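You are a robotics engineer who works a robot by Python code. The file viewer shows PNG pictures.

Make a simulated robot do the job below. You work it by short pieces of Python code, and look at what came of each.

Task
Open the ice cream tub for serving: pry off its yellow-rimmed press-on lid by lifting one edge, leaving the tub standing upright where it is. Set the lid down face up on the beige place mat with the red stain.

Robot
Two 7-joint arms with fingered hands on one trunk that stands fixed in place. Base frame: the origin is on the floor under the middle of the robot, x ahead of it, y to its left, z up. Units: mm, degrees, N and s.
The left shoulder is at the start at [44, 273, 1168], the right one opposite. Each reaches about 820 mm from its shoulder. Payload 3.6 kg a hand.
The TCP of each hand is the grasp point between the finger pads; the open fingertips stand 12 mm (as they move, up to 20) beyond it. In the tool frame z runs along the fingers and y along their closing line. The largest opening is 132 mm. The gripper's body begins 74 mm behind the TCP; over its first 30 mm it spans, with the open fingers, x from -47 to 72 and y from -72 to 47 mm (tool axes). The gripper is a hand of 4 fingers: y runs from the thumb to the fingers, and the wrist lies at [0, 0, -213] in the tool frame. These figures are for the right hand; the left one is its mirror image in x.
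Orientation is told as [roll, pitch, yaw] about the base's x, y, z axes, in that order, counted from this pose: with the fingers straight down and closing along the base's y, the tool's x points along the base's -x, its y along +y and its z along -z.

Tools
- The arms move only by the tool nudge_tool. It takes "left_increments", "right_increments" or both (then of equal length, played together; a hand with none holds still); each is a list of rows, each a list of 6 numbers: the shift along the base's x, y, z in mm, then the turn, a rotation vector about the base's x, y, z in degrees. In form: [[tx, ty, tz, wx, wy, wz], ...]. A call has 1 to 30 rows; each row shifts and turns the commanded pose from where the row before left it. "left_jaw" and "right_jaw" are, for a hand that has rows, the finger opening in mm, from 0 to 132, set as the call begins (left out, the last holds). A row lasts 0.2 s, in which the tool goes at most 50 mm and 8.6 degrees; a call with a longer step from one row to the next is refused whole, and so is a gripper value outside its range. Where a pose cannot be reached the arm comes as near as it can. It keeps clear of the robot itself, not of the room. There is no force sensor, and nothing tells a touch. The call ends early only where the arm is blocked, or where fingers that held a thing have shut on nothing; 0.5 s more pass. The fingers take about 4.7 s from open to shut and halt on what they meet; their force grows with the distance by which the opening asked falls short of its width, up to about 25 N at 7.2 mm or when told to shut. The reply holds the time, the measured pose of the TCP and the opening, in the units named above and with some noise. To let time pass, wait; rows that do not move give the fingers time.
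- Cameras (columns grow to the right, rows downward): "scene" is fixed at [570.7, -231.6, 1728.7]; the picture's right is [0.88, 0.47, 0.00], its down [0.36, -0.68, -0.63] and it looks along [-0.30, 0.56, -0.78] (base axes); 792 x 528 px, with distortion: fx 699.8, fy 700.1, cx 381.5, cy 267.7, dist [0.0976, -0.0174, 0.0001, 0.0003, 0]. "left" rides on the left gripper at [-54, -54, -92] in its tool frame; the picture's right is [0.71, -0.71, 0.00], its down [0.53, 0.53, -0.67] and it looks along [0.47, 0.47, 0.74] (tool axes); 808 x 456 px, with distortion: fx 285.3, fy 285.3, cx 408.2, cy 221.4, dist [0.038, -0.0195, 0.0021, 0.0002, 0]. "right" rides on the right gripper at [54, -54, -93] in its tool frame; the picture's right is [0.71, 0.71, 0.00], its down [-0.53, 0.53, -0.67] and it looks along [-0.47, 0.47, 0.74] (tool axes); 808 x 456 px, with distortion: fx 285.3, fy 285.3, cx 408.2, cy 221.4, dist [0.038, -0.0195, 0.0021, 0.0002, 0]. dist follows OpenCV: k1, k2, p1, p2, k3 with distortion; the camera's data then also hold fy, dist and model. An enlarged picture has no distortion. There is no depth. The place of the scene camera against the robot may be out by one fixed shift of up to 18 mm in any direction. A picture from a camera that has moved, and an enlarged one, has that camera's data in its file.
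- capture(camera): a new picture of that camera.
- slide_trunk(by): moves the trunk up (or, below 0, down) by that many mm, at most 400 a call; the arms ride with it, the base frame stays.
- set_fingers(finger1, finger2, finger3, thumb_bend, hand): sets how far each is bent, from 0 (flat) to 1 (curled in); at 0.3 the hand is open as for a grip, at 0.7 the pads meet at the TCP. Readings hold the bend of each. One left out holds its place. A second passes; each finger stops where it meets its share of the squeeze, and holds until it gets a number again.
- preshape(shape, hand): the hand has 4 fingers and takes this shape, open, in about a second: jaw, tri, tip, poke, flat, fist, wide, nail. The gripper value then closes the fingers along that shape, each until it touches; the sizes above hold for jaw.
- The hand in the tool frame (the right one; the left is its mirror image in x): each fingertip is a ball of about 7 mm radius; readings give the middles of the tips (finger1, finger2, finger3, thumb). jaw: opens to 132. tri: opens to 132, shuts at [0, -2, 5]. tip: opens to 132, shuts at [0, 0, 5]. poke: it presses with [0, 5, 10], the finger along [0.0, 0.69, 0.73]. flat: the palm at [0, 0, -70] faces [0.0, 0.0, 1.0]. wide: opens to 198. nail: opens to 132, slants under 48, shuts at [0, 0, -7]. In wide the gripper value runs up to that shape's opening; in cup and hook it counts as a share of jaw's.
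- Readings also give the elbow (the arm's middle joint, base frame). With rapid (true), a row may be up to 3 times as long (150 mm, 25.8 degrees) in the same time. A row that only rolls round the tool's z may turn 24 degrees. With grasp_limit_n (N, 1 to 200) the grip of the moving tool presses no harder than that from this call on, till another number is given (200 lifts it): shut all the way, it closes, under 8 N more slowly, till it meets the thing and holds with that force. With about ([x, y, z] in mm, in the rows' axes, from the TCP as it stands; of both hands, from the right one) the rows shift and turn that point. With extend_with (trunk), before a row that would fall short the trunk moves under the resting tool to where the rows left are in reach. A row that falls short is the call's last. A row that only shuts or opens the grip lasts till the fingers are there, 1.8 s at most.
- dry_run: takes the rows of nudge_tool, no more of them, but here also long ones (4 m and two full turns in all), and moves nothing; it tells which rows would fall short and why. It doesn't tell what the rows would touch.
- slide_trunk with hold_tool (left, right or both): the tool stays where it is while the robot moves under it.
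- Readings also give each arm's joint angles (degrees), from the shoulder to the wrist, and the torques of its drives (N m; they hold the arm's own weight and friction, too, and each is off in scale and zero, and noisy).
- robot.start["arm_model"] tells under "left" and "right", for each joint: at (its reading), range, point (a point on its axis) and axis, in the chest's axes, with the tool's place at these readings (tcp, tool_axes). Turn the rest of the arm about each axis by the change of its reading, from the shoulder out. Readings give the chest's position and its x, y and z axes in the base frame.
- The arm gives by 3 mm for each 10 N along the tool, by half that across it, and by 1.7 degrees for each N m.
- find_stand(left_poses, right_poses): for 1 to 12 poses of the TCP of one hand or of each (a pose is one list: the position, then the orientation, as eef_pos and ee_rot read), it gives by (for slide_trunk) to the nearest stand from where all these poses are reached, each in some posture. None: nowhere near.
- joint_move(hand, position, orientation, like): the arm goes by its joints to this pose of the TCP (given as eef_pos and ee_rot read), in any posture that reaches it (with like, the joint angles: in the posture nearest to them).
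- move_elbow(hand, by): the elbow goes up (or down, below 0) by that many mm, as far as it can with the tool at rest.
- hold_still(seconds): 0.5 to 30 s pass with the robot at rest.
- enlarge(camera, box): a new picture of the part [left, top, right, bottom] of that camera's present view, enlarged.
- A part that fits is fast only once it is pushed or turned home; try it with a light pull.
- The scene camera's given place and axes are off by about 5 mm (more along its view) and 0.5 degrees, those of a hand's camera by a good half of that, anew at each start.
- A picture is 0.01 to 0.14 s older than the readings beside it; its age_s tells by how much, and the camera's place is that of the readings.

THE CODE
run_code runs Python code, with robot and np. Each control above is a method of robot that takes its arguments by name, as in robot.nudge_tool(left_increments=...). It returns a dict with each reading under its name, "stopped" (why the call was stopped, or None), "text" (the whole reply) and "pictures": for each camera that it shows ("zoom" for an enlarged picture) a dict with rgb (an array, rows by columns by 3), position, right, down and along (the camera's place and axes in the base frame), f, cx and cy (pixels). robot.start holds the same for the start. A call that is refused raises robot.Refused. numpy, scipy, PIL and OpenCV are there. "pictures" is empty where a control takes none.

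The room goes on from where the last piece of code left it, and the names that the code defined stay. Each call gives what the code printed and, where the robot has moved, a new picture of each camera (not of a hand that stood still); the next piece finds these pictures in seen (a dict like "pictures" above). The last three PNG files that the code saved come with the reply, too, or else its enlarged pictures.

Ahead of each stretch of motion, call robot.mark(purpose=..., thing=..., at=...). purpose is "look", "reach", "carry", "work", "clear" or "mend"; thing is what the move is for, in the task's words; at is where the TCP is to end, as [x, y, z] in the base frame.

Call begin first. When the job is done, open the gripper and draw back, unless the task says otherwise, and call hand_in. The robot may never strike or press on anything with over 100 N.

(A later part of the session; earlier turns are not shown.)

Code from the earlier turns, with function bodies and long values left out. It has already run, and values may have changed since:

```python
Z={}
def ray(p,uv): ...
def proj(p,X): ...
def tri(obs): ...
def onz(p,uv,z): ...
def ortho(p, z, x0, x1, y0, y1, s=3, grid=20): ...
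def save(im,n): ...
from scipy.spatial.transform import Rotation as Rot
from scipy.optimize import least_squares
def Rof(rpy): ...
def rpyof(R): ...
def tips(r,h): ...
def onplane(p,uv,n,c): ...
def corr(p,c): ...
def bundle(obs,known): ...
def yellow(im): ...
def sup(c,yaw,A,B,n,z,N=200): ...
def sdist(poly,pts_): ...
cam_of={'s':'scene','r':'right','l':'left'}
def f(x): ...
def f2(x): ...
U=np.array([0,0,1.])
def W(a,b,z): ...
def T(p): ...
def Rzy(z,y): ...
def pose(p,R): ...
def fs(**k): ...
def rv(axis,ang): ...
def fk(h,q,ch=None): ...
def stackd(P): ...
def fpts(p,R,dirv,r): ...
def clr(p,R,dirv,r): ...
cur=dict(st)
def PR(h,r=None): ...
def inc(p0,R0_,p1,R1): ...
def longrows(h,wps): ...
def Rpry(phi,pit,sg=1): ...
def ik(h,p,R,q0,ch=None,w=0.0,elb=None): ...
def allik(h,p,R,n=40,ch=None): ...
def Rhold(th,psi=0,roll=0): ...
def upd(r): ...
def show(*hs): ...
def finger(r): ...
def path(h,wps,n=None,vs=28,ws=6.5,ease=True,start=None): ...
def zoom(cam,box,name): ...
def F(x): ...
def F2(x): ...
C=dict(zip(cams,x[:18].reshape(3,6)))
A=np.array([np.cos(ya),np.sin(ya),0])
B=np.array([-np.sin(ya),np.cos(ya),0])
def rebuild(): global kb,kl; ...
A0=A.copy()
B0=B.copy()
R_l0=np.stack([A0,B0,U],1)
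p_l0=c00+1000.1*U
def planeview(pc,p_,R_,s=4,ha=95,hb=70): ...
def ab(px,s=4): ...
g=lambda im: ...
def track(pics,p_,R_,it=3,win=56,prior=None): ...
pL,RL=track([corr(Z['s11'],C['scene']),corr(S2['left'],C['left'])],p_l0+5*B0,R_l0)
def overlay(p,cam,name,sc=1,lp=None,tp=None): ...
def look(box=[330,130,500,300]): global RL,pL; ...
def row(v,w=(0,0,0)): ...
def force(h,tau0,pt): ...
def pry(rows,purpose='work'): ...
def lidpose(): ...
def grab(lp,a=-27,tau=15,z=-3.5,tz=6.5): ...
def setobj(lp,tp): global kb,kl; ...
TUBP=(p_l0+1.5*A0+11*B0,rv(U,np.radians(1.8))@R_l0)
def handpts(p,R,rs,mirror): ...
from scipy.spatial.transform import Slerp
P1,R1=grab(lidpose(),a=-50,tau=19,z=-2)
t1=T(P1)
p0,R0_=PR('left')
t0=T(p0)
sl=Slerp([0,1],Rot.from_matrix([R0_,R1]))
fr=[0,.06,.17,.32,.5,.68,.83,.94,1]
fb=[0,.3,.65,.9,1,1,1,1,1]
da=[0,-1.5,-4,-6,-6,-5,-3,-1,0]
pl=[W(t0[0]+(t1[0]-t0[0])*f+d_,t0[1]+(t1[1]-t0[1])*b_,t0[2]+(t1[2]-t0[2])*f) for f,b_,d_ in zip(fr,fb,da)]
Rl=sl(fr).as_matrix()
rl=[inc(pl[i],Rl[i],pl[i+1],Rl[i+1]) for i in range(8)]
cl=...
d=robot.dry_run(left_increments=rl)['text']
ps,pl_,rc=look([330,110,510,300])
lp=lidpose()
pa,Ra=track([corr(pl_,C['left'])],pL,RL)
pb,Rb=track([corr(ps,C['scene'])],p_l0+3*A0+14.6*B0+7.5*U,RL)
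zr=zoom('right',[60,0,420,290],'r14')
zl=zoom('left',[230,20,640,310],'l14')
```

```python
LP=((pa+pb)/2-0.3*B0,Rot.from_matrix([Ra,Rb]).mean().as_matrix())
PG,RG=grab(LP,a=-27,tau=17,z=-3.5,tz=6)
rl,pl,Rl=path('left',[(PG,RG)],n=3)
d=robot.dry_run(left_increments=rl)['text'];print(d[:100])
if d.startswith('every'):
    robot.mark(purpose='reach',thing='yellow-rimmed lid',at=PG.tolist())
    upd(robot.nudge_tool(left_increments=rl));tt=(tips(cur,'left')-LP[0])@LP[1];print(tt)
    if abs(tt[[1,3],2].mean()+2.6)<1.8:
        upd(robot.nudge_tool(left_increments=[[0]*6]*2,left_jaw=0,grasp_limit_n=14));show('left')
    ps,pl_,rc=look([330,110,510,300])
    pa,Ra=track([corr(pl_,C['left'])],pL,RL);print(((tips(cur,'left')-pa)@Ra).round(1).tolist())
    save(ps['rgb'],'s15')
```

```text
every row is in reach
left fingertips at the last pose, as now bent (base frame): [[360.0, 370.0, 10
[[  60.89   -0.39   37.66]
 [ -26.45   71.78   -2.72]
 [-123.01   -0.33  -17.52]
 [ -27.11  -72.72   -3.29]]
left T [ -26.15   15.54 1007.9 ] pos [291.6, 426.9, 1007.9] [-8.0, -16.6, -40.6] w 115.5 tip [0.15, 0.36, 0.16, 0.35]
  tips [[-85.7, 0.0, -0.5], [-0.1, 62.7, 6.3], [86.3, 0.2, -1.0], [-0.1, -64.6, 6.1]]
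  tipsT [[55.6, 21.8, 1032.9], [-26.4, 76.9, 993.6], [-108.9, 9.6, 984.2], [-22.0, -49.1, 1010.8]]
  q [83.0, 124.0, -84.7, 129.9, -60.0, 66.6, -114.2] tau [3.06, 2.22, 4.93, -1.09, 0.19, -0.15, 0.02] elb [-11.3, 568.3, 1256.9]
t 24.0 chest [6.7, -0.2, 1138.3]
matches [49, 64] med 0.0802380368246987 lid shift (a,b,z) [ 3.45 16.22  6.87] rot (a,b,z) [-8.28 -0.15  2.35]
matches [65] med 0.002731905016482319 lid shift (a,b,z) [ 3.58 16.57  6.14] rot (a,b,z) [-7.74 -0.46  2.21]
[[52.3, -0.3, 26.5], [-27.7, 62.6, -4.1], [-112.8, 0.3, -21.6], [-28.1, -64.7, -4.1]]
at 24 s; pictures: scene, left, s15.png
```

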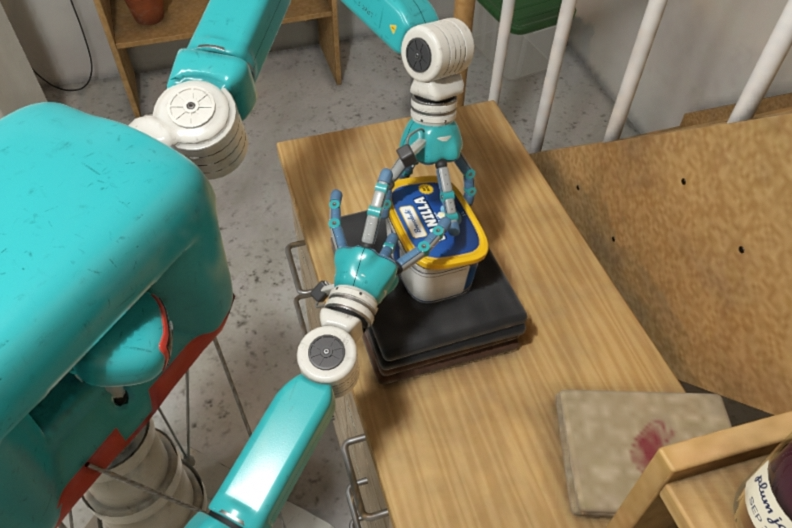

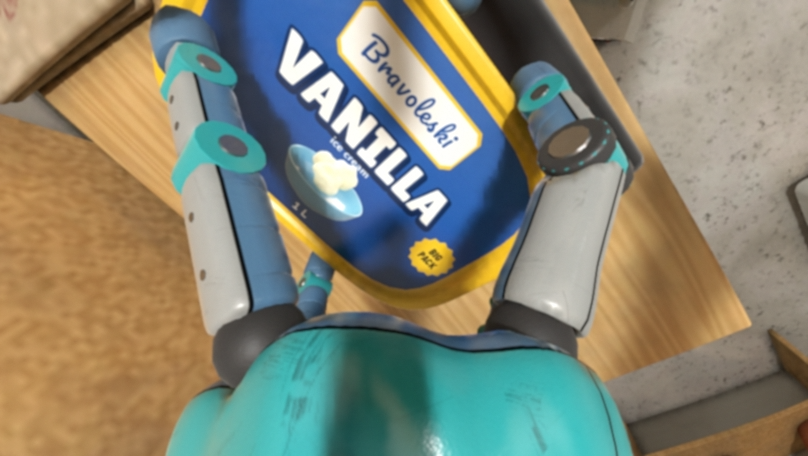

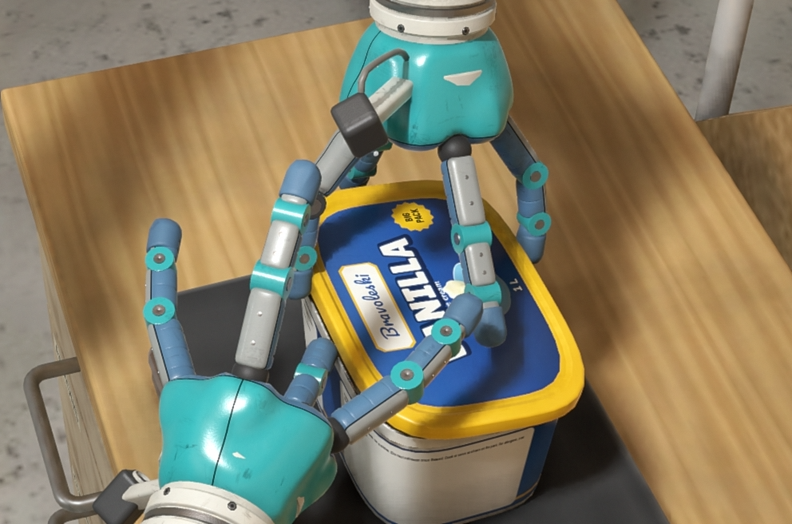

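```python
pT,RT=PR('left');GL=(RT.T@(pa-pT),RT.T@Ra)
def hand_for(p_,R_): 
    R=R_@GL[1].T;return p_-R@GL[0],R
pr0,Rr0=PR('right')
rr,pr,Rr=path('right',[(pr0+np.array([0,-40,0]),Rr0),(np.array([305,115,1075.]),Rr0)],n=10)
PU,RU=hand_for(pa+52*U+8*A,rv(U,np.radians(-40)))
rl,pl,Rl=path('left',[(pT+18*U+1*B,RT),(PU,RU)],n=6)
rl=[[0]*6]*4+rl
d=robot.dry_run(left_increments=rl,right_increments=rr)['text'];print(d[:200])
if d.startswith('every'):
    robot.mark(purpose='carry',thing='yellow-rimmed lid',at=PU.tolist())
    upd(robot.nudge_tool(left_increments=rl,right_increments=rr));show('left','right')
    pT,RT=PR('left');pL,RL=pT+RT@GL[0],RT@GL[1];print('expected',R_l0.T@(pL-p_l0),Rot.from_matrix(R_l0.T@RL).as_rotvec(degrees=True))
    ps,pl_,rc=look([330,110,530,320]);overlay(ps,'scene','s16')
```

```text
every row is in reach
left fingertips at the last pose, as now bent (base frame): [[359.0, 367.0, 1086.0], [338.0, 467.0, 1055.0], [233.0, 473.0, 1037.0], [256.0, 370.0, 1055.0]]
right fingertips at t
left T [ -19.43   13.91 1060.4 ] pos [295.2, 421.0, 1060.4] [-0.1, -16.7, -40.2] w 117.2 tip [0.18, 0.36, 0.23, 0.34]
  tips [[-83.9, -0.1, 0.6], [-0.1, 62.7, 6.3], [80.5, 0.5, 2.4], [-0.1, -64.6, 6.1]]
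  tipsT [[60.8, 20.5, 1083.9], [-22.7, 76.5, 1054.3], [-95.6, 8.1, 1035.0], [-12.3, -50.3, 1054.7]]
  q [87.6, 125.8, -75.4, 133.1, -62.2, 72.9, -104.3] tau [3.15, 1.88, 4.84, -1.64, 0.12, -0.22, 0.02] elb [-24.1, 563.7, 1257.1]
right T [ 202.2  -195.52 1074.5 ] pos [304.1, 116.2, 1074.5] [101.9, 0.0, 9.0] w 130.5 jaw [0.3, 0.3, 0.3, 0.31]
  tips [[72.1, 0.3, 4.5], [-0.5, 71.7, 5.6], [-72.2, 0.0, 4.9], [0.0, -71.9, 5.6]]
  tipsT [[156.3, -251.3, 1075.7], [210.0, -200.6, 1145.8], [240.8, -134.3, 1075.5], [185.8, -183.6, 1005.3]]
  q [51.0, 28.4, -59.0, 116.2, 136.4, -13.6, -73.9] tau [9.06, 1.06, 5.35, 4.37, 0.11, 0.37, -0.16] elb [287.0, -368.8, 970.5]
t 26.6 chest [6.7, -0.3, 1138.2]
expected [10.2  16.54 58.63] [-0.17 -0.28  4.86]
matches [64, 65] med 0.03674724539461995 lid shift (a,b,z) [11.02 17.34 56.26] rot (a,b,z) [-0.85  4.34  4.99]
at 27 s; pictures: scene, right, left, s16.png
```

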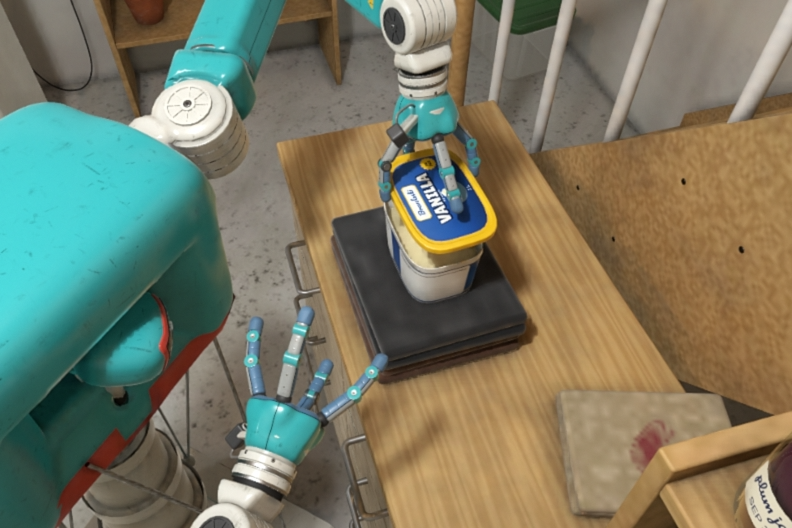

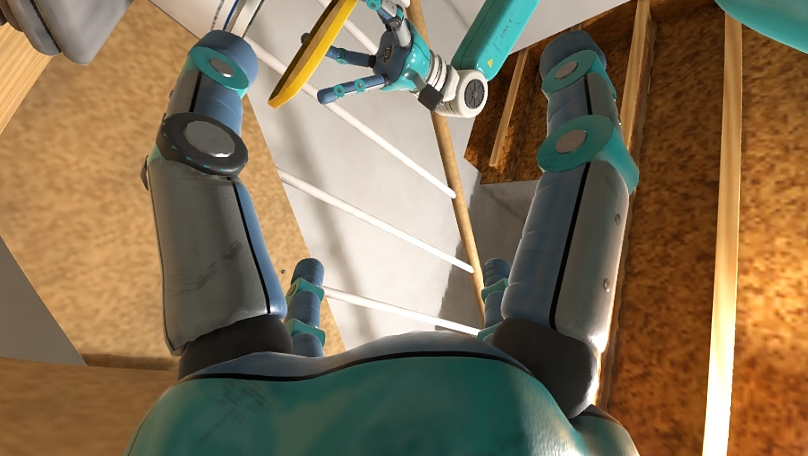

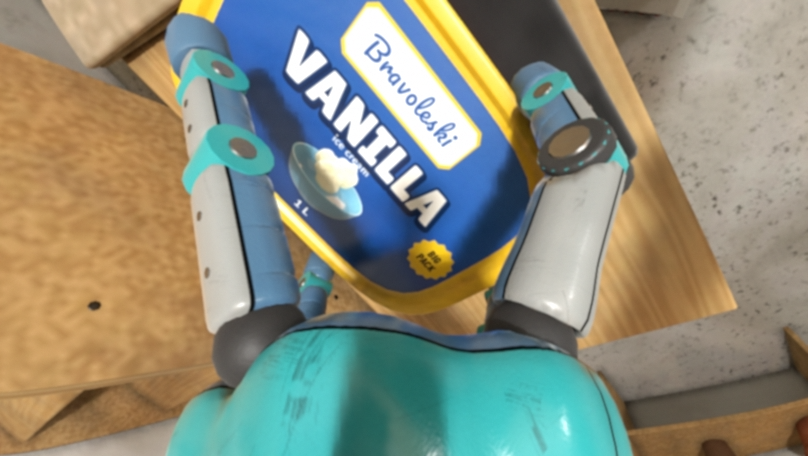

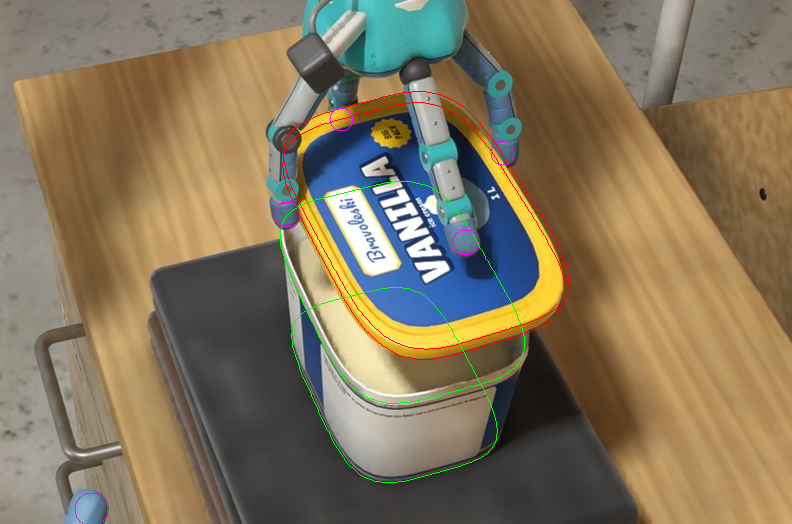

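```python
ps,pl_,rc=look([330,110,530,320])
zl=zoom('left',[0,0,200,110],'l17');zr=zoom('right',[250,0,450,130],'r17');save(pl_['rgb'],'l17b')
```

```text
matches [64, 65] med 0.04633498401539542 lid shift (a,b,z) [11.01 17.35 56.22] rot (a,b,z) [-1.07  4.45  5.04]
at 27 s; pictures: l17.png, r17.png, l17b.png
```

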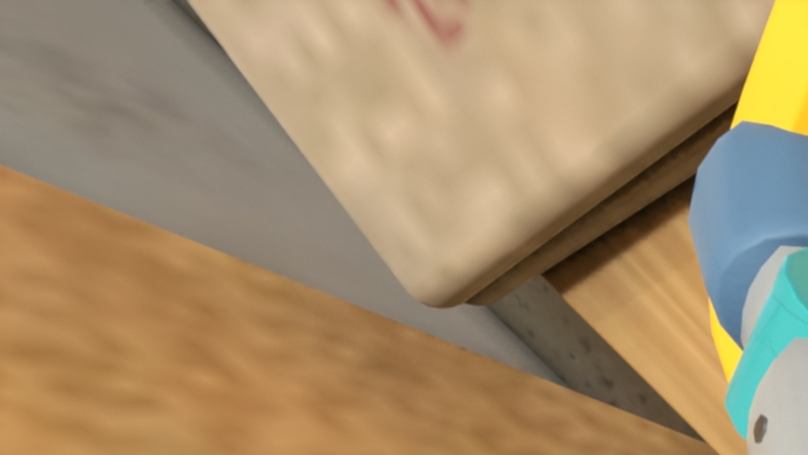

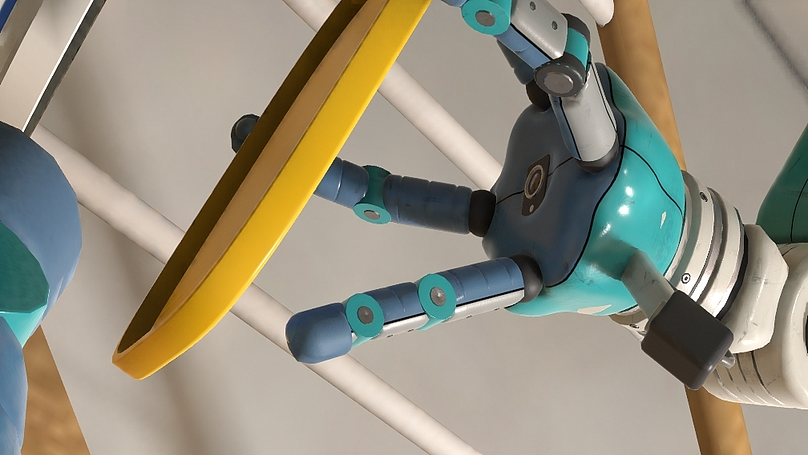

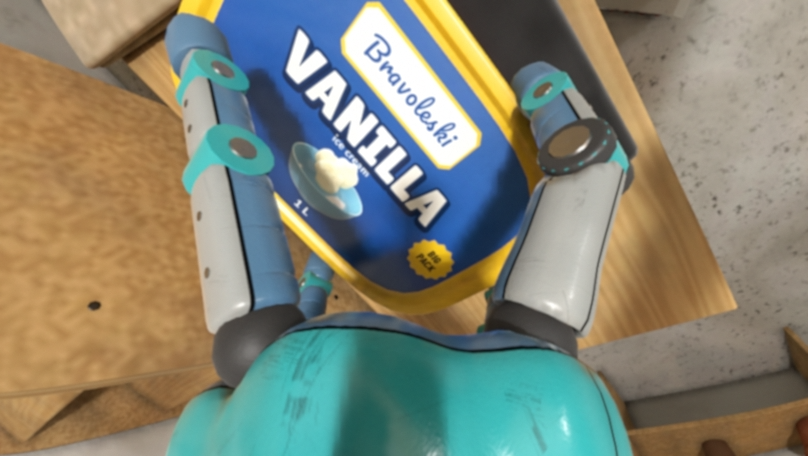

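```python
RM=rv(U,np.radians(26.8));MC=np.array([682.5,301,855.]);u=RM[:,0]
PHV,RHV=hand_for(MC-14*u+58*U,RM)
v1=hand_for(np.array([440,375,1062.]),rv(U,np.radians(-14)))
v2=hand_for(np.array([590,322,1025.]),rv(U,np.radians(14)))
rl,pl,Rl=path('left',[v1,v2,(PHV,RHV)],n=17)
setobj((np.array([0,0,0.]),np.eye(3)),TUBP)
for p,R in zip(pl,Rl): print(p.round(),[float(clr(p,R,d_,r)[1:].min().round()) for d_,r in [([0,1,0],64),([0,-1,0],64),([1,0,0],78)]])
d=robot.dry_run(left_increments=rl+[row(-52*U+6*u)])['text'];print(d[:300]);print(np.linalg.norm(np.array(rl)[:,:3],axis=1).max(),np.linalg.norm(np.array(rl)[:,3:],axis=1).max())
if d.startswith('every'):
    robot.mark(purpose='carry',thing='yellow-rimmed lid',at=(PHV-48*U).tolist())
    upd(robot.nudge_tool(left_increments=rl,grasp_limit_n=18));show('left')
    pT,RT=PR('left');pL,RL=pT+RT@GL[0]-3*U,RT@GL[1]@rv([0,1.,0],np.radians(6));print('expected',R_l0.T@(pL-p_l0))
    ps,pl_,rc=look([520,290,792,528]);save(ps['rgb'],'s18')
    print('lid in mat frame',RM.T@(pL-MC),Rot.from_matrix(RM.T@RL).as_rotvec(degrees=True));print((tips(cur,'left')-MC)@RM)
```

```text
[ 295.  421. 1060.] [56.0, 56.0, 38.0]
[ 300.  419. 1061.] [57.0, 56.0, 37.0]
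[ 313.  416. 1061.] [59.0, 56.0, 37.0]
[ 333.  409. 1062.] [63.0, 58.0, 43.0]
[ 360.  401. 1063.] [69.0, 60.0, 57.0]
[ 391.  390. 1064.] [76.0, 61.0, 54.0]
[ 423.  377. 1064.] [85.0, 79.0, 51.0]
[ 454.  364. 1062.] [96.0, 107.0, 38.0]
[ 485.  350. 1057.] [109.0, 138.0, 46.0]
[ 515.  336. 1050.] [125.0, 152.0, 71.0]
[ 543.  323. 1038.] [128.0, 162.0, 100.0]
[ 567.  312. 1022.] [119.0, 171.0, 95.0]
[ 589.  303. 1000.] [111.0, 179.0, 93.0]
[608. 295. 975.] [106.0, 189.0, 98.0]
[623. 289. 950.] [108.0, 195.0, 108.0]
[634. 285. 932.] [111.0, 195.0, 119.0]
[641. 282. 920.] [114.0, 197.0, 126.0]
[644. 281. 915.] [115.0, 198.0, 130.0]
every row is in reach
left fingertips at the last pose, as now bent (base frame): [[722.0, 319.0, 887.0], [623.0, 340.0, 857.0], [582.0, 249.0, 838.0], [680.0, 227.0, 857.0]]
34.471324726564596 7.020150185701357
left T [327.18 161.67 914.6 ] pos [644.9, 280.7, 914.6] [0.2, -16.3, 26.7] w 116.4 tip [0.18, 0.36, 0.28, 0.35]
  tips [[-83.9, -0.1, 0.6], [-0.1, 62.7, 6.3], [75.0, -0.2, 4.2], [0.2, -62.9, 6.6]]
  tipsT [[352.7, 238.2, 937.6], [268.2, 183.1, 908.8], [305.1, 94.4, 889.5], [387.4, 143.5, 908.0]]
  q [86.0, 43.7, -83.8, 61.8, -97.3, 73.6, -25.2] tau [16.74, 5.22, 5.02, -0.33, -0.18, -0.07, 0.05] elb [340.1, 389.1, 1163.2]
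t 30.6 chest [7.9, -0.2, 1136.0]
expected [336.34 189.96 -90.38]
matches [15, 57] med 0.058656059945633464 lid shift (a,b,z) [335.04 190.37 -91.2 ] rot (a,b,z) [-2.85  3.91 72.2 ]
lid in mat frame [-13.     0.36  53.9 ] [-0.02  4.52  0.49]
[[  37.98   -1.41   82.57]
 [ -40.8    61.55   53.79]
 [-113.52   -1.23   34.52]
 [ -41.1   -64.05   53.  ]]
at 31 s; pictures: scene, left, s18.png
```

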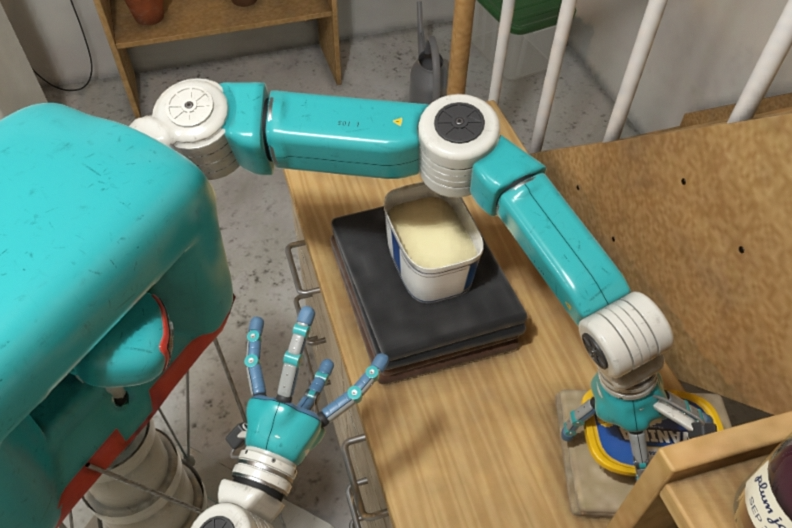

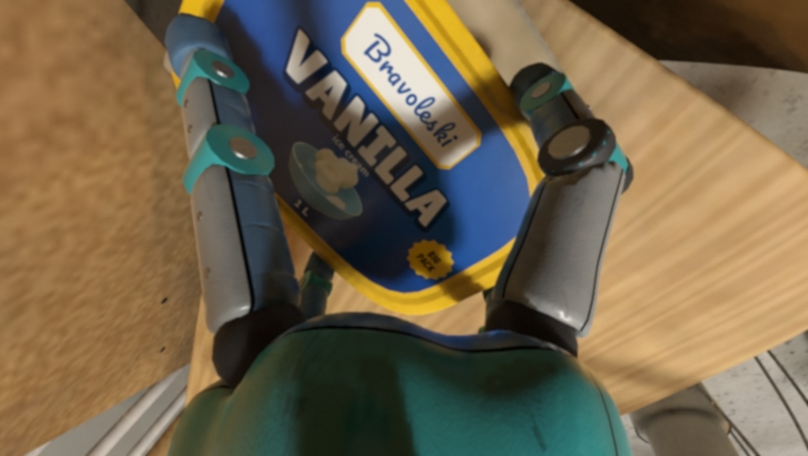

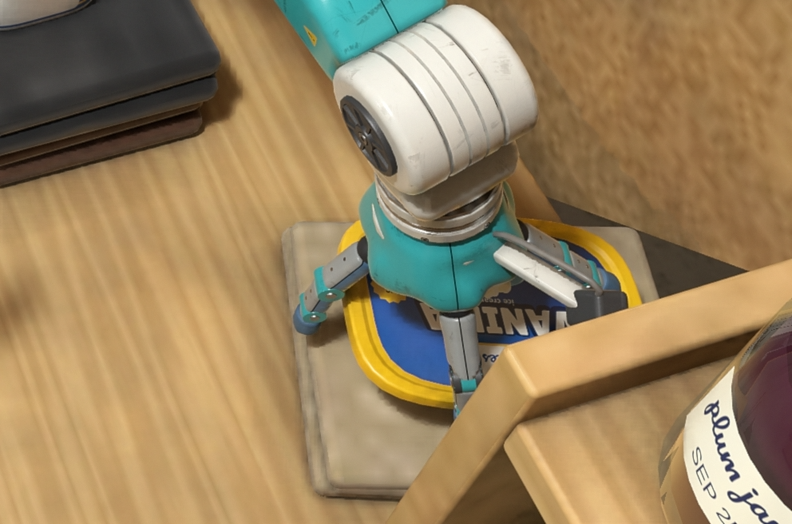

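```python
Z['l18']=pl_;Z['s18']=ps
zoom('left',[440,0,620,110],'l19')
msil={'s3':[(150,100),(300,102),(450,104),(560,106),(588,125),(600,165),(611,203),(98,103)],'r3':[(275,307),(350,322),(430,336),(449,325),(492,260),(537,190)],'l17':[(197,15),(300,148),(400,281),(425,303)],'l18':[(521,5),(555,60)]}
mtop={'r3':[(335,122),(430,145),(530,171)],'s3':[(170,476),(250,478),(100,160),(122,300),(143,440)]}
sph=np.array([[np.cos(a)*np.cos(b),np.sin(a)*np.cos(b),np.sin(b)] for a in np.linspace(0,2*np.pi,16,endpoint=False) for b in np.linspace(-1.57,1.57,9)])
def matpts(x,rho=5,th=12):
    R=rv(U,np.radians(x[3]));cs=np.array([[i*(x[4]-rho),j*(x[5]-rho),k] for i in(-1,1) for j in (-1,1) for k in (-rho,-th+rho)])
    return (cs[:,None]+rho*sph[None]).reshape(-1,3)@R.T+x[:3]
def fm(x):
    P=matpts(x);r=[]
    for D_ in (msil,mtop):
      for k,v in D_.items():
        pc=corr(Z[k],C[cam_of[k[0]]]);D=P-pc['position'];dist=np.linalg.norm(x[:3]-pc['position'])
        vd=(x[:3]-pc['position'])/dist;e1=np.cross(vd,U);e1/=np.linalg.norm(e1);e2=np.cross(vd,e1)
        pr_=lambda D:np.stack([D@e1/(D@vd),D@e2/(D@vd)],1)*dist
        r.append(sdist(pr_(D),pr_(np.array([ray(pc,uv)[1] for uv in v]))))
    return np.concatenate(r)
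s=least_squares(fm,[682.5,301,855,26.8,106,82],diff_step=1e-4);print(s.x,s.fun)
print('centre in mat frame',RM.T@(s.x[:3]-MC))
print('lower layer near edge on table',[(RM.T@(onz(corr(Z['r3'],C['right']),uv,832)-MC)).round(1) for uv in [(340,102),(440,130),(535,155)]],[(RM.T@(onz(corr(Z['s3'],C['scene']),uv,835)-MC)).round(1) for uv in [(84,130),(103,300),(123,460)]])
```

```text
[681.2  300.73 861.86  27.64 108.21  81.64] [ 0.53  0.06 -0.39 -0.92 -1.23 -1.63 -2.14 -0.26  0.16  1.35  1.12 -0.55
 -0.16 -0.59  1.24  0.84  1.06  2.5  -0.71 -2.21  1.03  0.3  -1.88  1.7
  2.22 -0.57  0.03  1.01]
centre in mat frame [-1.28  0.34  6.86]
lower layer near edge on table [array([-110.6,  -75.9,  -23. ]), array([-107.9,    0.6,  -23. ]), array([-106.7,   77.6,  -23. ])] [array([-109.7,   78.6,  -20. ]), array([-112.3,   -2.3,  -20. ]), array([-113.7,  -71.2,  -20. ])]
at 31 s; pictures: l19.png
```

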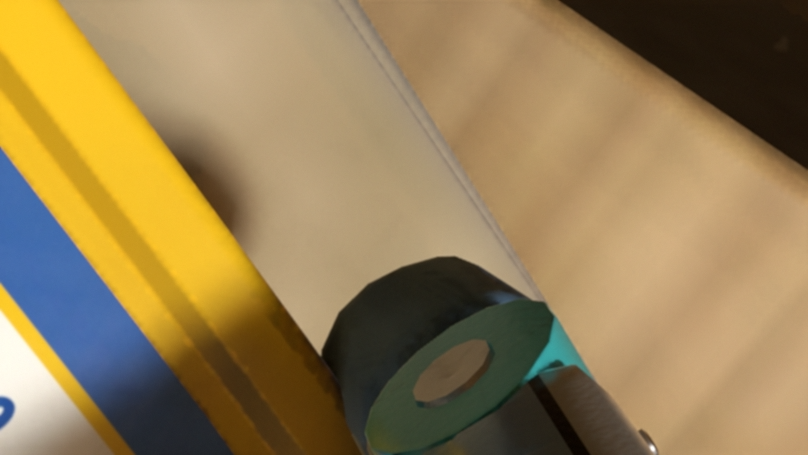

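```python
def lookL():
    global pL,RL
    pT,RT=PR('left');pL,RL=pT+RT@GN[0],RT@GN[1]
    pl_=robot.capture(camera='left')['pictures']['left']
    pL,RL=track([corr(pl_,C['left'])],pL,RL)
    print('lid in mat frame',RM.T@(pL-MC),Rot.from_matrix(RM.T@RL).as_rotvec(degrees=True));print((tips(cur,'left')-MC)@RM)
    print('front edge bottom z',(pL+RL@np.array([85,0,-6.8]))[2],'rear',(pL+RL@np.array([-85,0,-6.8]))[2])
    return pl_
pT,RT=PR('left');GN=(RT.T@(pL-pT),RT.T@RL)
robot.mark(purpose='carry',thing='yellow-rimmed lid',at=(pT-41*U+5*u).tolist())
upd(robot.nudge_tool(left_increments=[row(-v*U) for v in (3,4,4,4,2)],left_jaw=105));show('left');lookL();zoom('scene',[520,290,792,528],'s19');
```

```text
left T [327.82 161.17 897.2 ] pos [645.0, 279.9, 897.2] [0.2, -16.3, 26.7] w 116.4 tip [0.18, 0.36, 0.28, 0.35]
  tips [[-83.9, -0.1, 0.6], [-0.1, 62.7, 6.3], [75.0, -0.2, 4.2], [0.2, -62.9, 6.6]]
  tipsT [[353.3, 237.7, 920.2], [268.9, 182.6, 891.4], [305.7, 93.9, 872.1], [388.0, 143.0, 890.6]]
  q [84.7, 43.0, -84.2, 61.5, -98.1, 72.1, -24.8] tau [16.24, 4.88, 5.0, -0.76, -0.16, -0.09, -0.01] elb [338.8, 386.6, 1154.6]
t 31.9 chest [7.9, -0.2, 1136.0]
matches [57] med 0.003687859383326994 lid shift (a,b,z) [ 336.51  189.25 -105.71] rot (a,b,z) [-2.87  3.85 71.96]
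lid in mat frame [-13.6   -1.39  39.39] [-0.06  4.49  0.25]
[[  37.71   -2.16   65.17]
 [ -41.07   60.79   36.39]
 [-113.79   -1.99   17.12]
 [ -41.37  -64.81   35.6 ]]
front edge bottom z 880.9454081963961 rear 894.2678716442763
at 32 s; pictures: scene, left, s19.png
```

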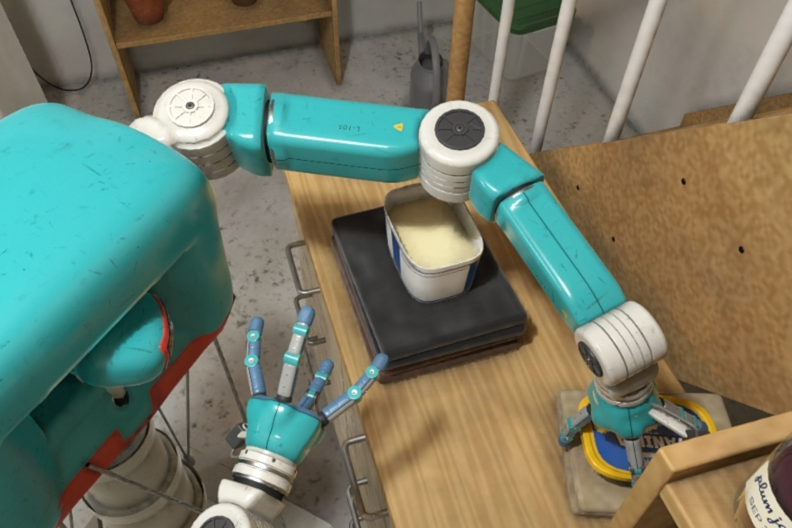

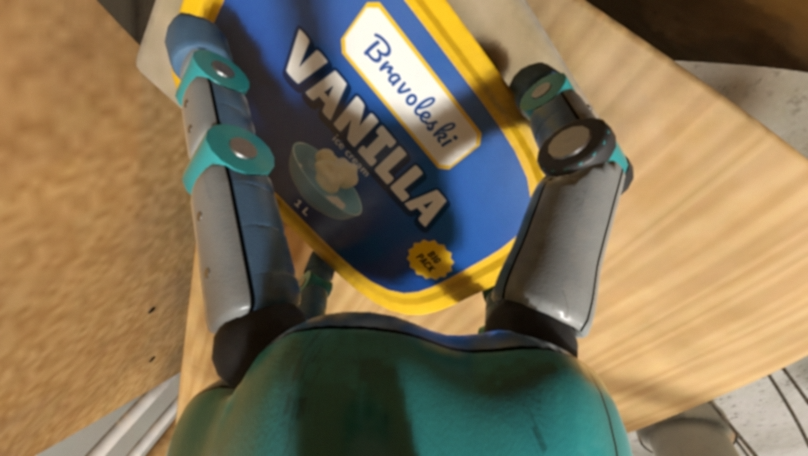

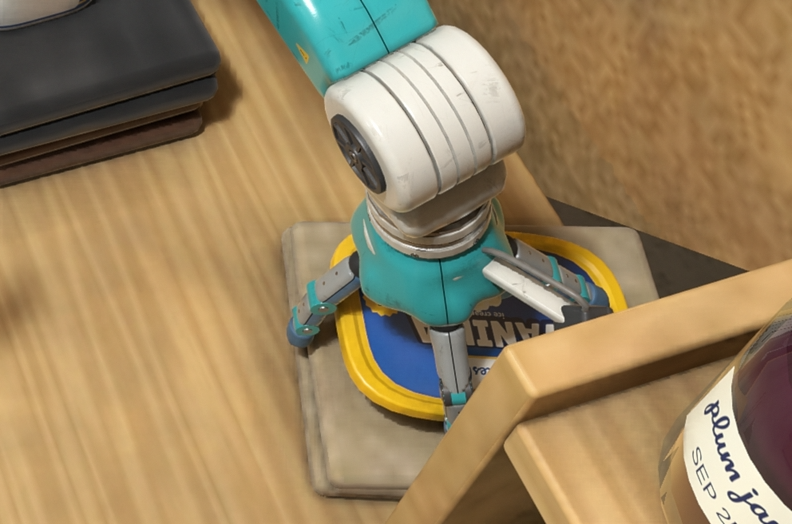

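```python
upd(robot.set_fingers(finger3=0.03,hand='left'));show('left');pl_=lookL()
Z['l20']=pl_;zoom('left',[110,0,230,130],'l21');
```

```text
left T [327.75 161.1  897.5 ] pos [644.9, 279.9, 897.5] [0.2, -16.3, 26.7] w 90.2 fingers [0.18, 0.36, 0.06, 0.36]
  tips [[-83.9, -0.1, 0.6], [-0.1, 62.7, 6.3], [96.0, -0.2, -10.1], [0.2, -62.9, 6.6]]
  tipsT [[353.2, 237.7, 920.5], [268.8, 182.6, 891.7], [298.1, 70.9, 880.2], [388.0, 142.9, 890.9]]
  q [84.7, 43.0, -84.2, 61.5, -98.1, 72.1, -24.8] tau [16.34, 5.49, 4.98, -0.59, -0.16, -0.1, 0.02] elb [338.8, 386.6, 1154.6]
t 32.8 chest [7.8, -0.2, 1136.0]
matches [58] med 0.004465380101633607 lid shift (a,b,z) [ 336.38  189.25 -105.5 ] rot (a,b,z) [-2.99  3.9  71.97]
lid in mat frame [-13.64  -1.26  39.6 ] [-0.13  4.59  0.27]
[[  37.62   -2.12   65.47]
 [ -41.16   60.84   36.69]
 [-138.05   -1.95   25.25]
 [ -41.46  -64.76   35.9 ]]
front edge bottom z 881.0105299171333 rear 894.6236406409597
at 33 s; pictures: scene, left, l21.png
```

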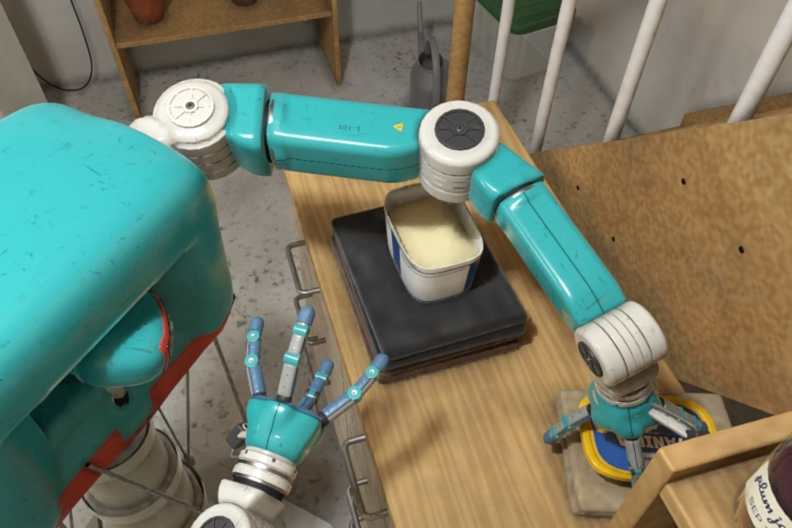

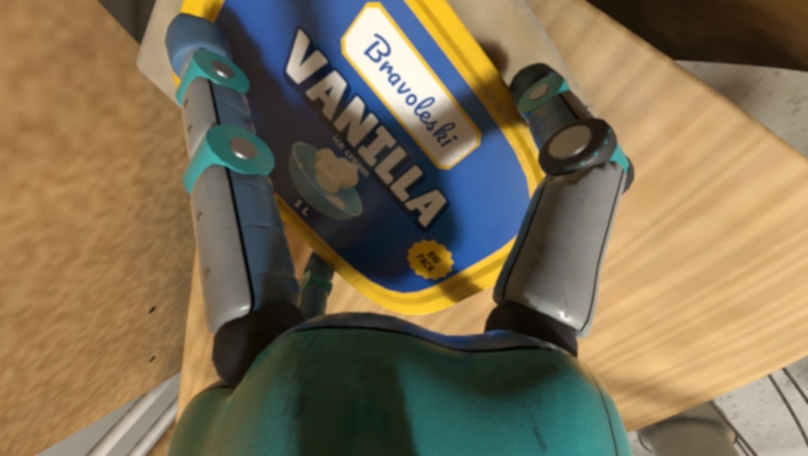

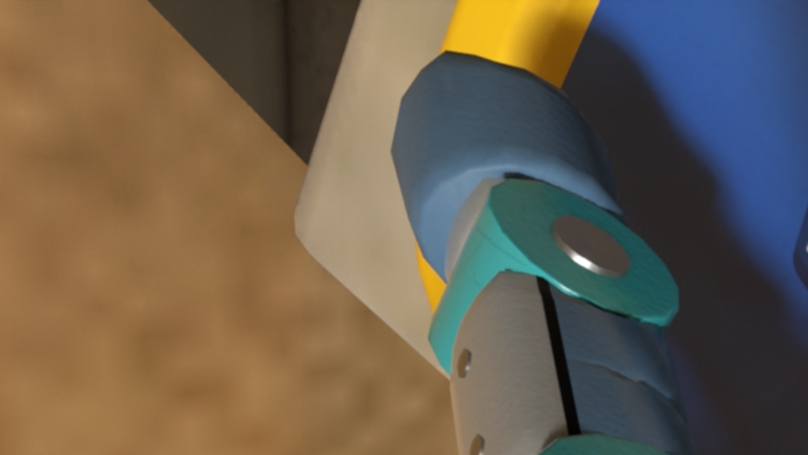

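```python
msil['l21']=[(355,5),(325,110),(300,192),(294,225),(310,254),(370,308),(435,366)];msil['l19']=[(360,3),(450,147),(535,288)]
s=least_squares(fm,[682.5,301,858,26.8,106,82],diff_step=1e-4);print(s.x,s.fun)
zm=s.x[2];tz=tips(cur,'left')[[1,3],2].min();dz=tz-(zm+8.5);print('down',dz)
if 15<dz<30:
    rows=[row(-dz*f*U+8*g_*u+1.5*g_*RM[:,1]) for f,g_ in zip((.15,.25,.25,.17,.11,.07),(.3,.45,.25,0,0,0))]
    d=robot.dry_run(left_increments=rows)['text'];print(d[:100])
    if d.startswith('every'):
        robot.mark(purpose='carry',thing='yellow-rimmed lid',at=(PR('left')[0]+np.array(rows).sum(0)[:3]).tolist())
        upd(robot.nudge_tool(left_increments=rows));show('left');lookL();zoom('scene',[520,290,792,528],'s19')
```

```text
[681.31 301.   861.16  27.5  108.07  81.54] [ 0.62  0.29 -0.03 -0.47 -1.15 -1.51 -1.98 -0.03  0.74  1.83  1.49 -0.13
  0.1  -0.51  1.71  1.27  1.45  2.71 -0.15 -1.54 -0.42 -0.62 -0.64 -0.99
 -0.93 -0.95 -1.02  0.36 -0.43 -1.59  0.68  0.07 -1.94  1.98  2.42 -0.26
  0.18  1.02]
down 21.23877325120361
every row is in reach
left fingertips at the last pose, as now bent (base frame): [[723.0, 321.0, 90
left T [327.33 168.74 876.1 ] pos [650.0, 285.6, 876.1] [0.2, -16.3, 26.7] w 90.2 fingers [0.18, 0.36, 0.04, 0.36]
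  tips [[-83.9, -0.1, 0.6], [-0.1, 62.7, 6.3], [97.3, 0.6, -11.1], [0.2, -62.9, 6.6]]
  tipsT [[352.8, 245.3, 899.1], [268.4, 190.2, 870.3], [296.4, 77.3, 859.4], [387.6, 150.6, 869.5]]
  q [82.8, 41.1, -84.5, 57.6, -98.5, 69.9, -26.8] tau [16.35, 4.98, 4.67, -0.28, -0.2, -0.15, 0.06] elb [341.4, 383.1, 1141.7]
t 34.2 chest [7.9, -0.2, 1136.0]
matches [58] med 0.0032288233054101113 lid shift (a,b,z) [ 337.77  197.35 -127.86] rot (a,b,z) [-2.56  3.73 72.02]
lid in mat frame [-5.51 -0.04 17.24] [0.1  4.23 0.3 ]
[[  44.74    0.67   44.07]
 [ -34.04   63.63   15.29]
 [-132.46    1.64    4.45]
 [ -34.34  -61.97   14.5 ]]
front edge bottom z 859.1958333974096 rear 871.7271035976253
at 34 s; pictures: scene, left, s19.png
```

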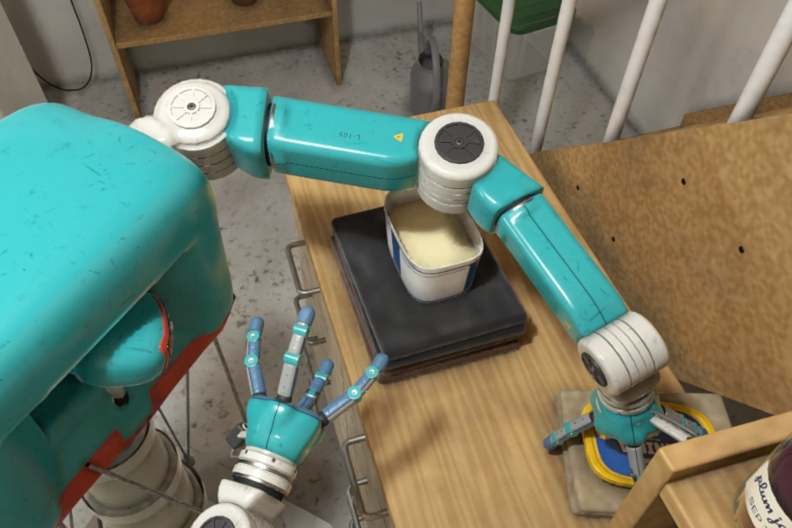

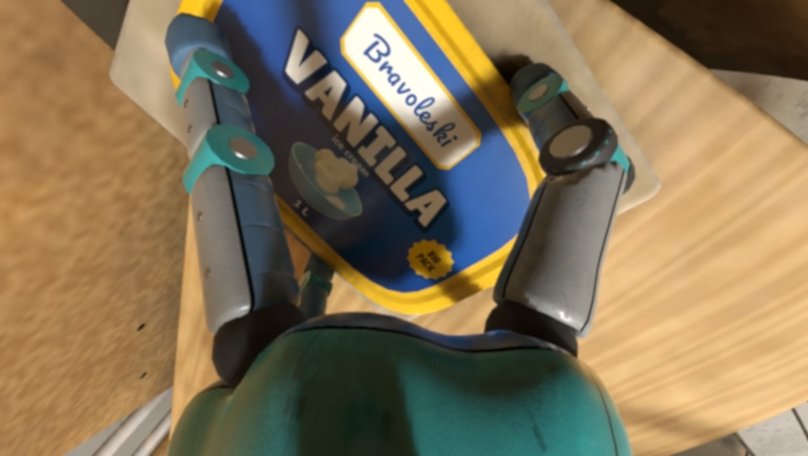

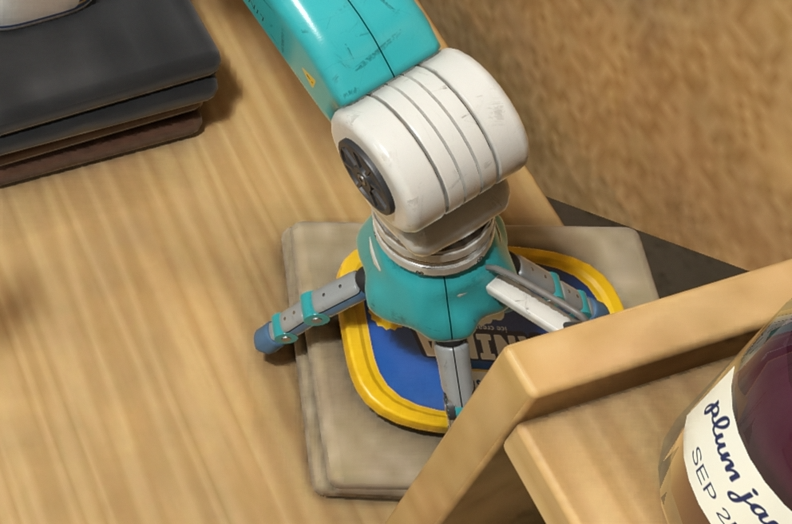

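```python
upd(robot.nudge_tool(left_increments=[row(-1.5*U),row(-1*U)]));lookL()
pT,RT=PR('left');PE=pT+150*U-75*u
robot.mark(purpose='clear',thing='yellow-rimmed lid',at=PE.tolist())
upd(robot.nudge_tool(left_increments=[[0]*6],left_jaw=132));show('left');lookL();zoom('scene',[520,290,792,528],'s19');
```

```text
matches [58] med 0.0052530733603922426 lid shift (a,b,z) [ 336.95  196.81 -128.7 ] rot (a,b,z) [-1.89  2.71 71.98]
lid in mat frame [-6.28  0.57 16.4 ] [0.05 3.09 0.25]
[[  45.59    0.13   42.67]
 [ -33.19   63.09   13.89]
 [-131.61    1.1     3.05]
 [ -33.49  -62.51   13.1 ]]
front edge bottom z 860.0331301193911 rear 869.1957509842817
left T [328.04 169.44 874.8 ] pos [651.0, 285.6, 874.8] [0.2, -16.3, 26.7] w 131.5 tip [0.09, 0.3, 0.05, 0.3]
  tips [[-91.3, 0.2, -4.7], [0.6, 73.6, 4.8], [96.0, -0.3, -9.9], [0.1, -73.6, 5.1]]
  tipsT [[355.0, 251.4, 904.9], [258.4, 193.3, 870.3], [298.5, 79.2, 857.4], [398.3, 147.6, 869.6]]
  q [82.6, 40.9, -84.6, 57.4, -98.6, 69.7, -26.8] tau [16.37, 5.17, 4.72, -0.54, -0.15, -0.1, 0.03] elb [342.0, 383.9, 1140.3]
t 36.6 chest [7.8, -0.2, 1136.0]
matches [51] med 0.007946223049766474 lid shift (a,b,z) [ 336.68  196.4  -133.7 ] rot (a,b,z) [ 0.51  0.18 72.1 ]
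lid in mat frame [-6.75  0.69 11.4 ] [ 0.48 -0.14  0.35]
[[  51.25    0.49   49.94]
 [ -34.23   74.07   15.27]
 [-129.98    0.29    2.36]
 [ -33.78  -73.13   14.63]]
front edge bottom z 859.8148991755547 rear 859.3825956694874
at 37 s; pictures: scene, left, s19.png
```

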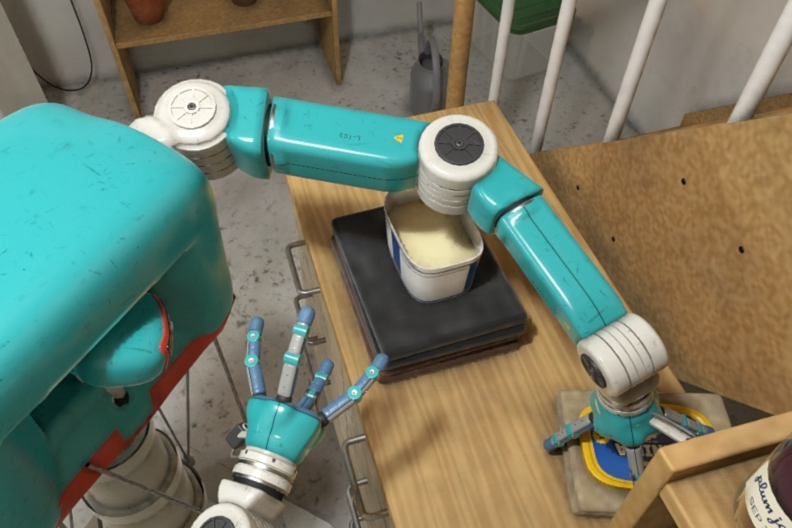

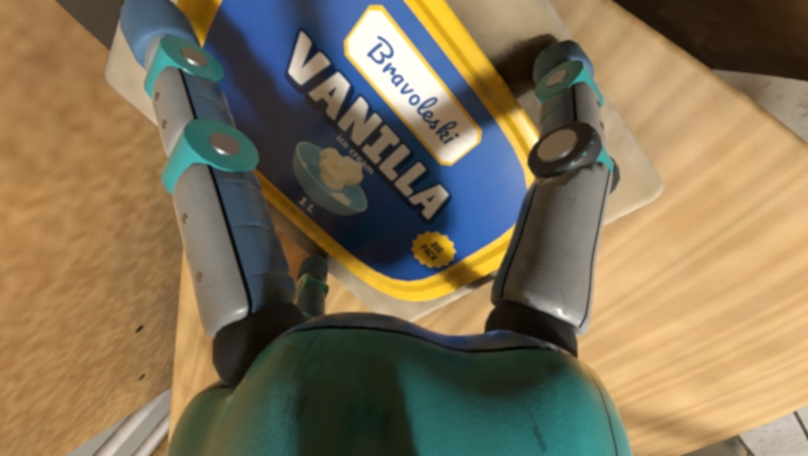

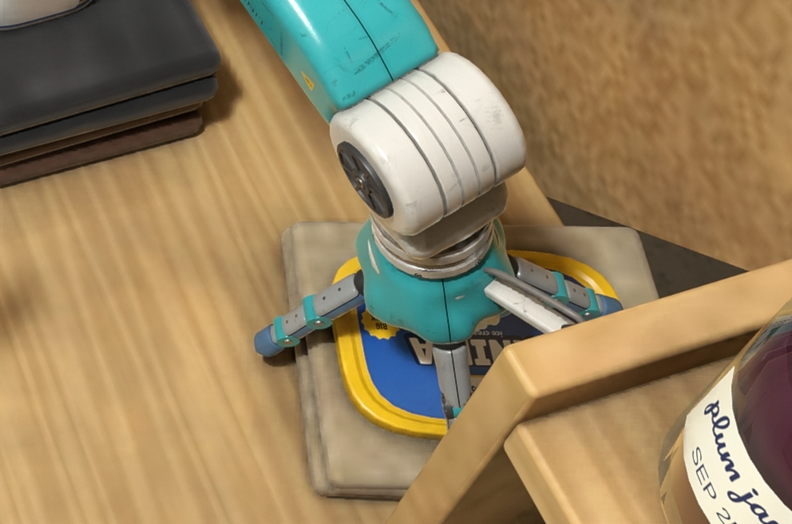

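```python
pT,RT=PR('left');PE=np.array([560,275,1065.])
rl,pl,Rl=path('left',[(pT+45*U-10*u,RT),(PE,RT)],n=9)
d=robot.dry_run(left_increments=rl)['text'];print(d[:100])
if d.startswith('every'):
    robot.mark(purpose='clear',thing='yellow-rimmed lid',at=PE.tolist())
    upd(robot.nudge_tool(left_increments=rl));show('left')
    overlay(zoom('scene',[320,160,560,390],'s20'),'scene','s20');zoom('scene',[530,360,792,528],'s21')
```

```text
every row is in reach
left fingertips at the last pose, as now bent (base frame): [[638.0, 314.0, 10
left T [ 272.04   97.86 1065.8 ] pos [560.8, 274.5, 1065.8] [0.3, -16.5, 26.8] w 131.5 tip [0.1, 0.3, 0.05, 0.3]
  tips [[-90.3, 0.0, -5.6], [0.3, 72.0, 5.7], [96.3, 0.2, -8.9], [0.1, -73.6, 5.1]]
  tipsT [[298.7, 178.6, 1096.8], [204.0, 121.6, 1060.6], [242.2, 7.8, 1047.0], [342.4, 76.2, 1060.5]]
  q [98.0, 59.8, -78.0, 88.0, -90.3, 89.5, -14.5] tau [14.09, 3.94, 5.8, -1.07, -0.09, 0.02, 0.06] elb [296.4, 449.1, 1241.7]
t 38.8 chest [7.7, -0.2, 1136.0]
at 39 s; pictures: scene, left, s20.png, s21.png
```

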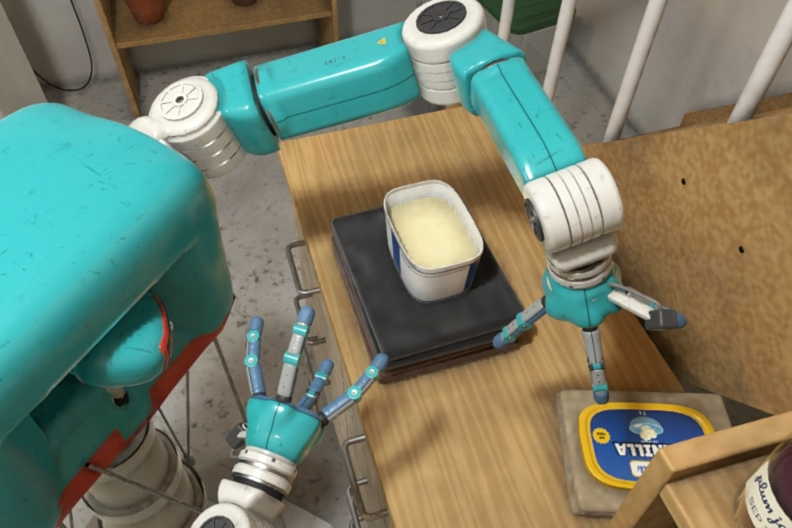

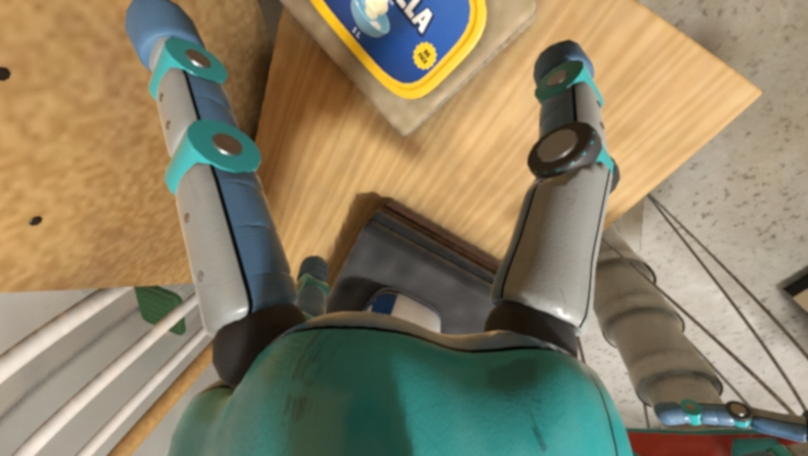

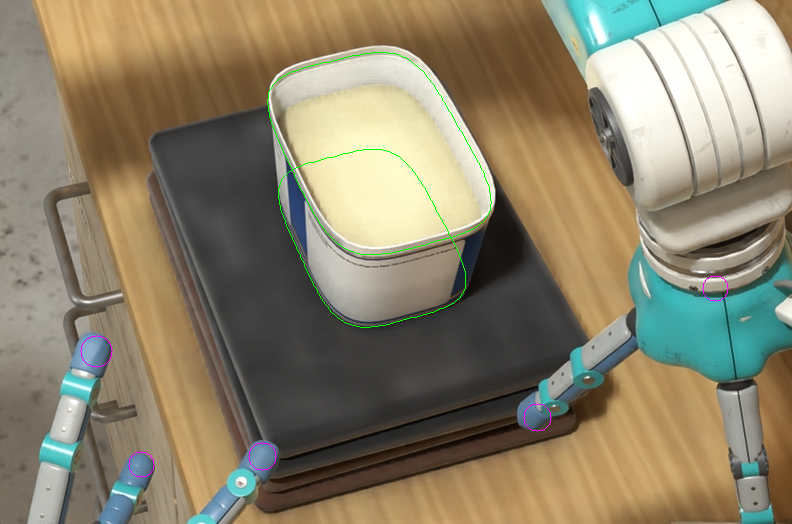

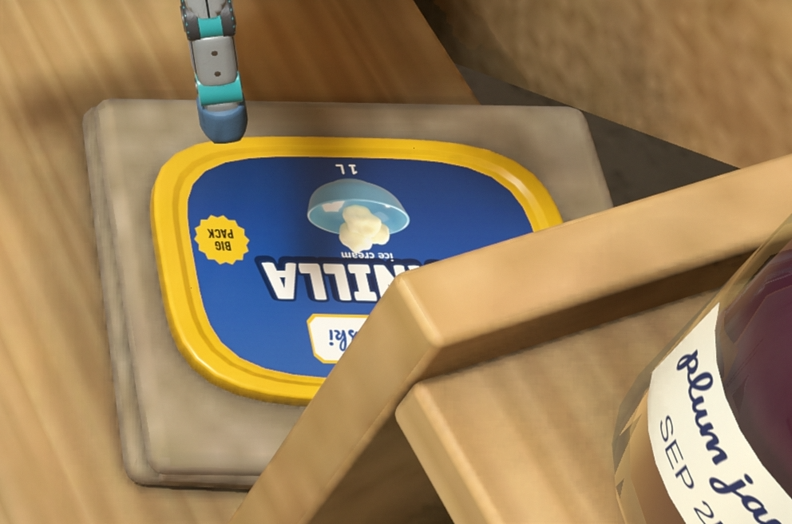

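Request:
hand_in()

```text
Handed in.
```

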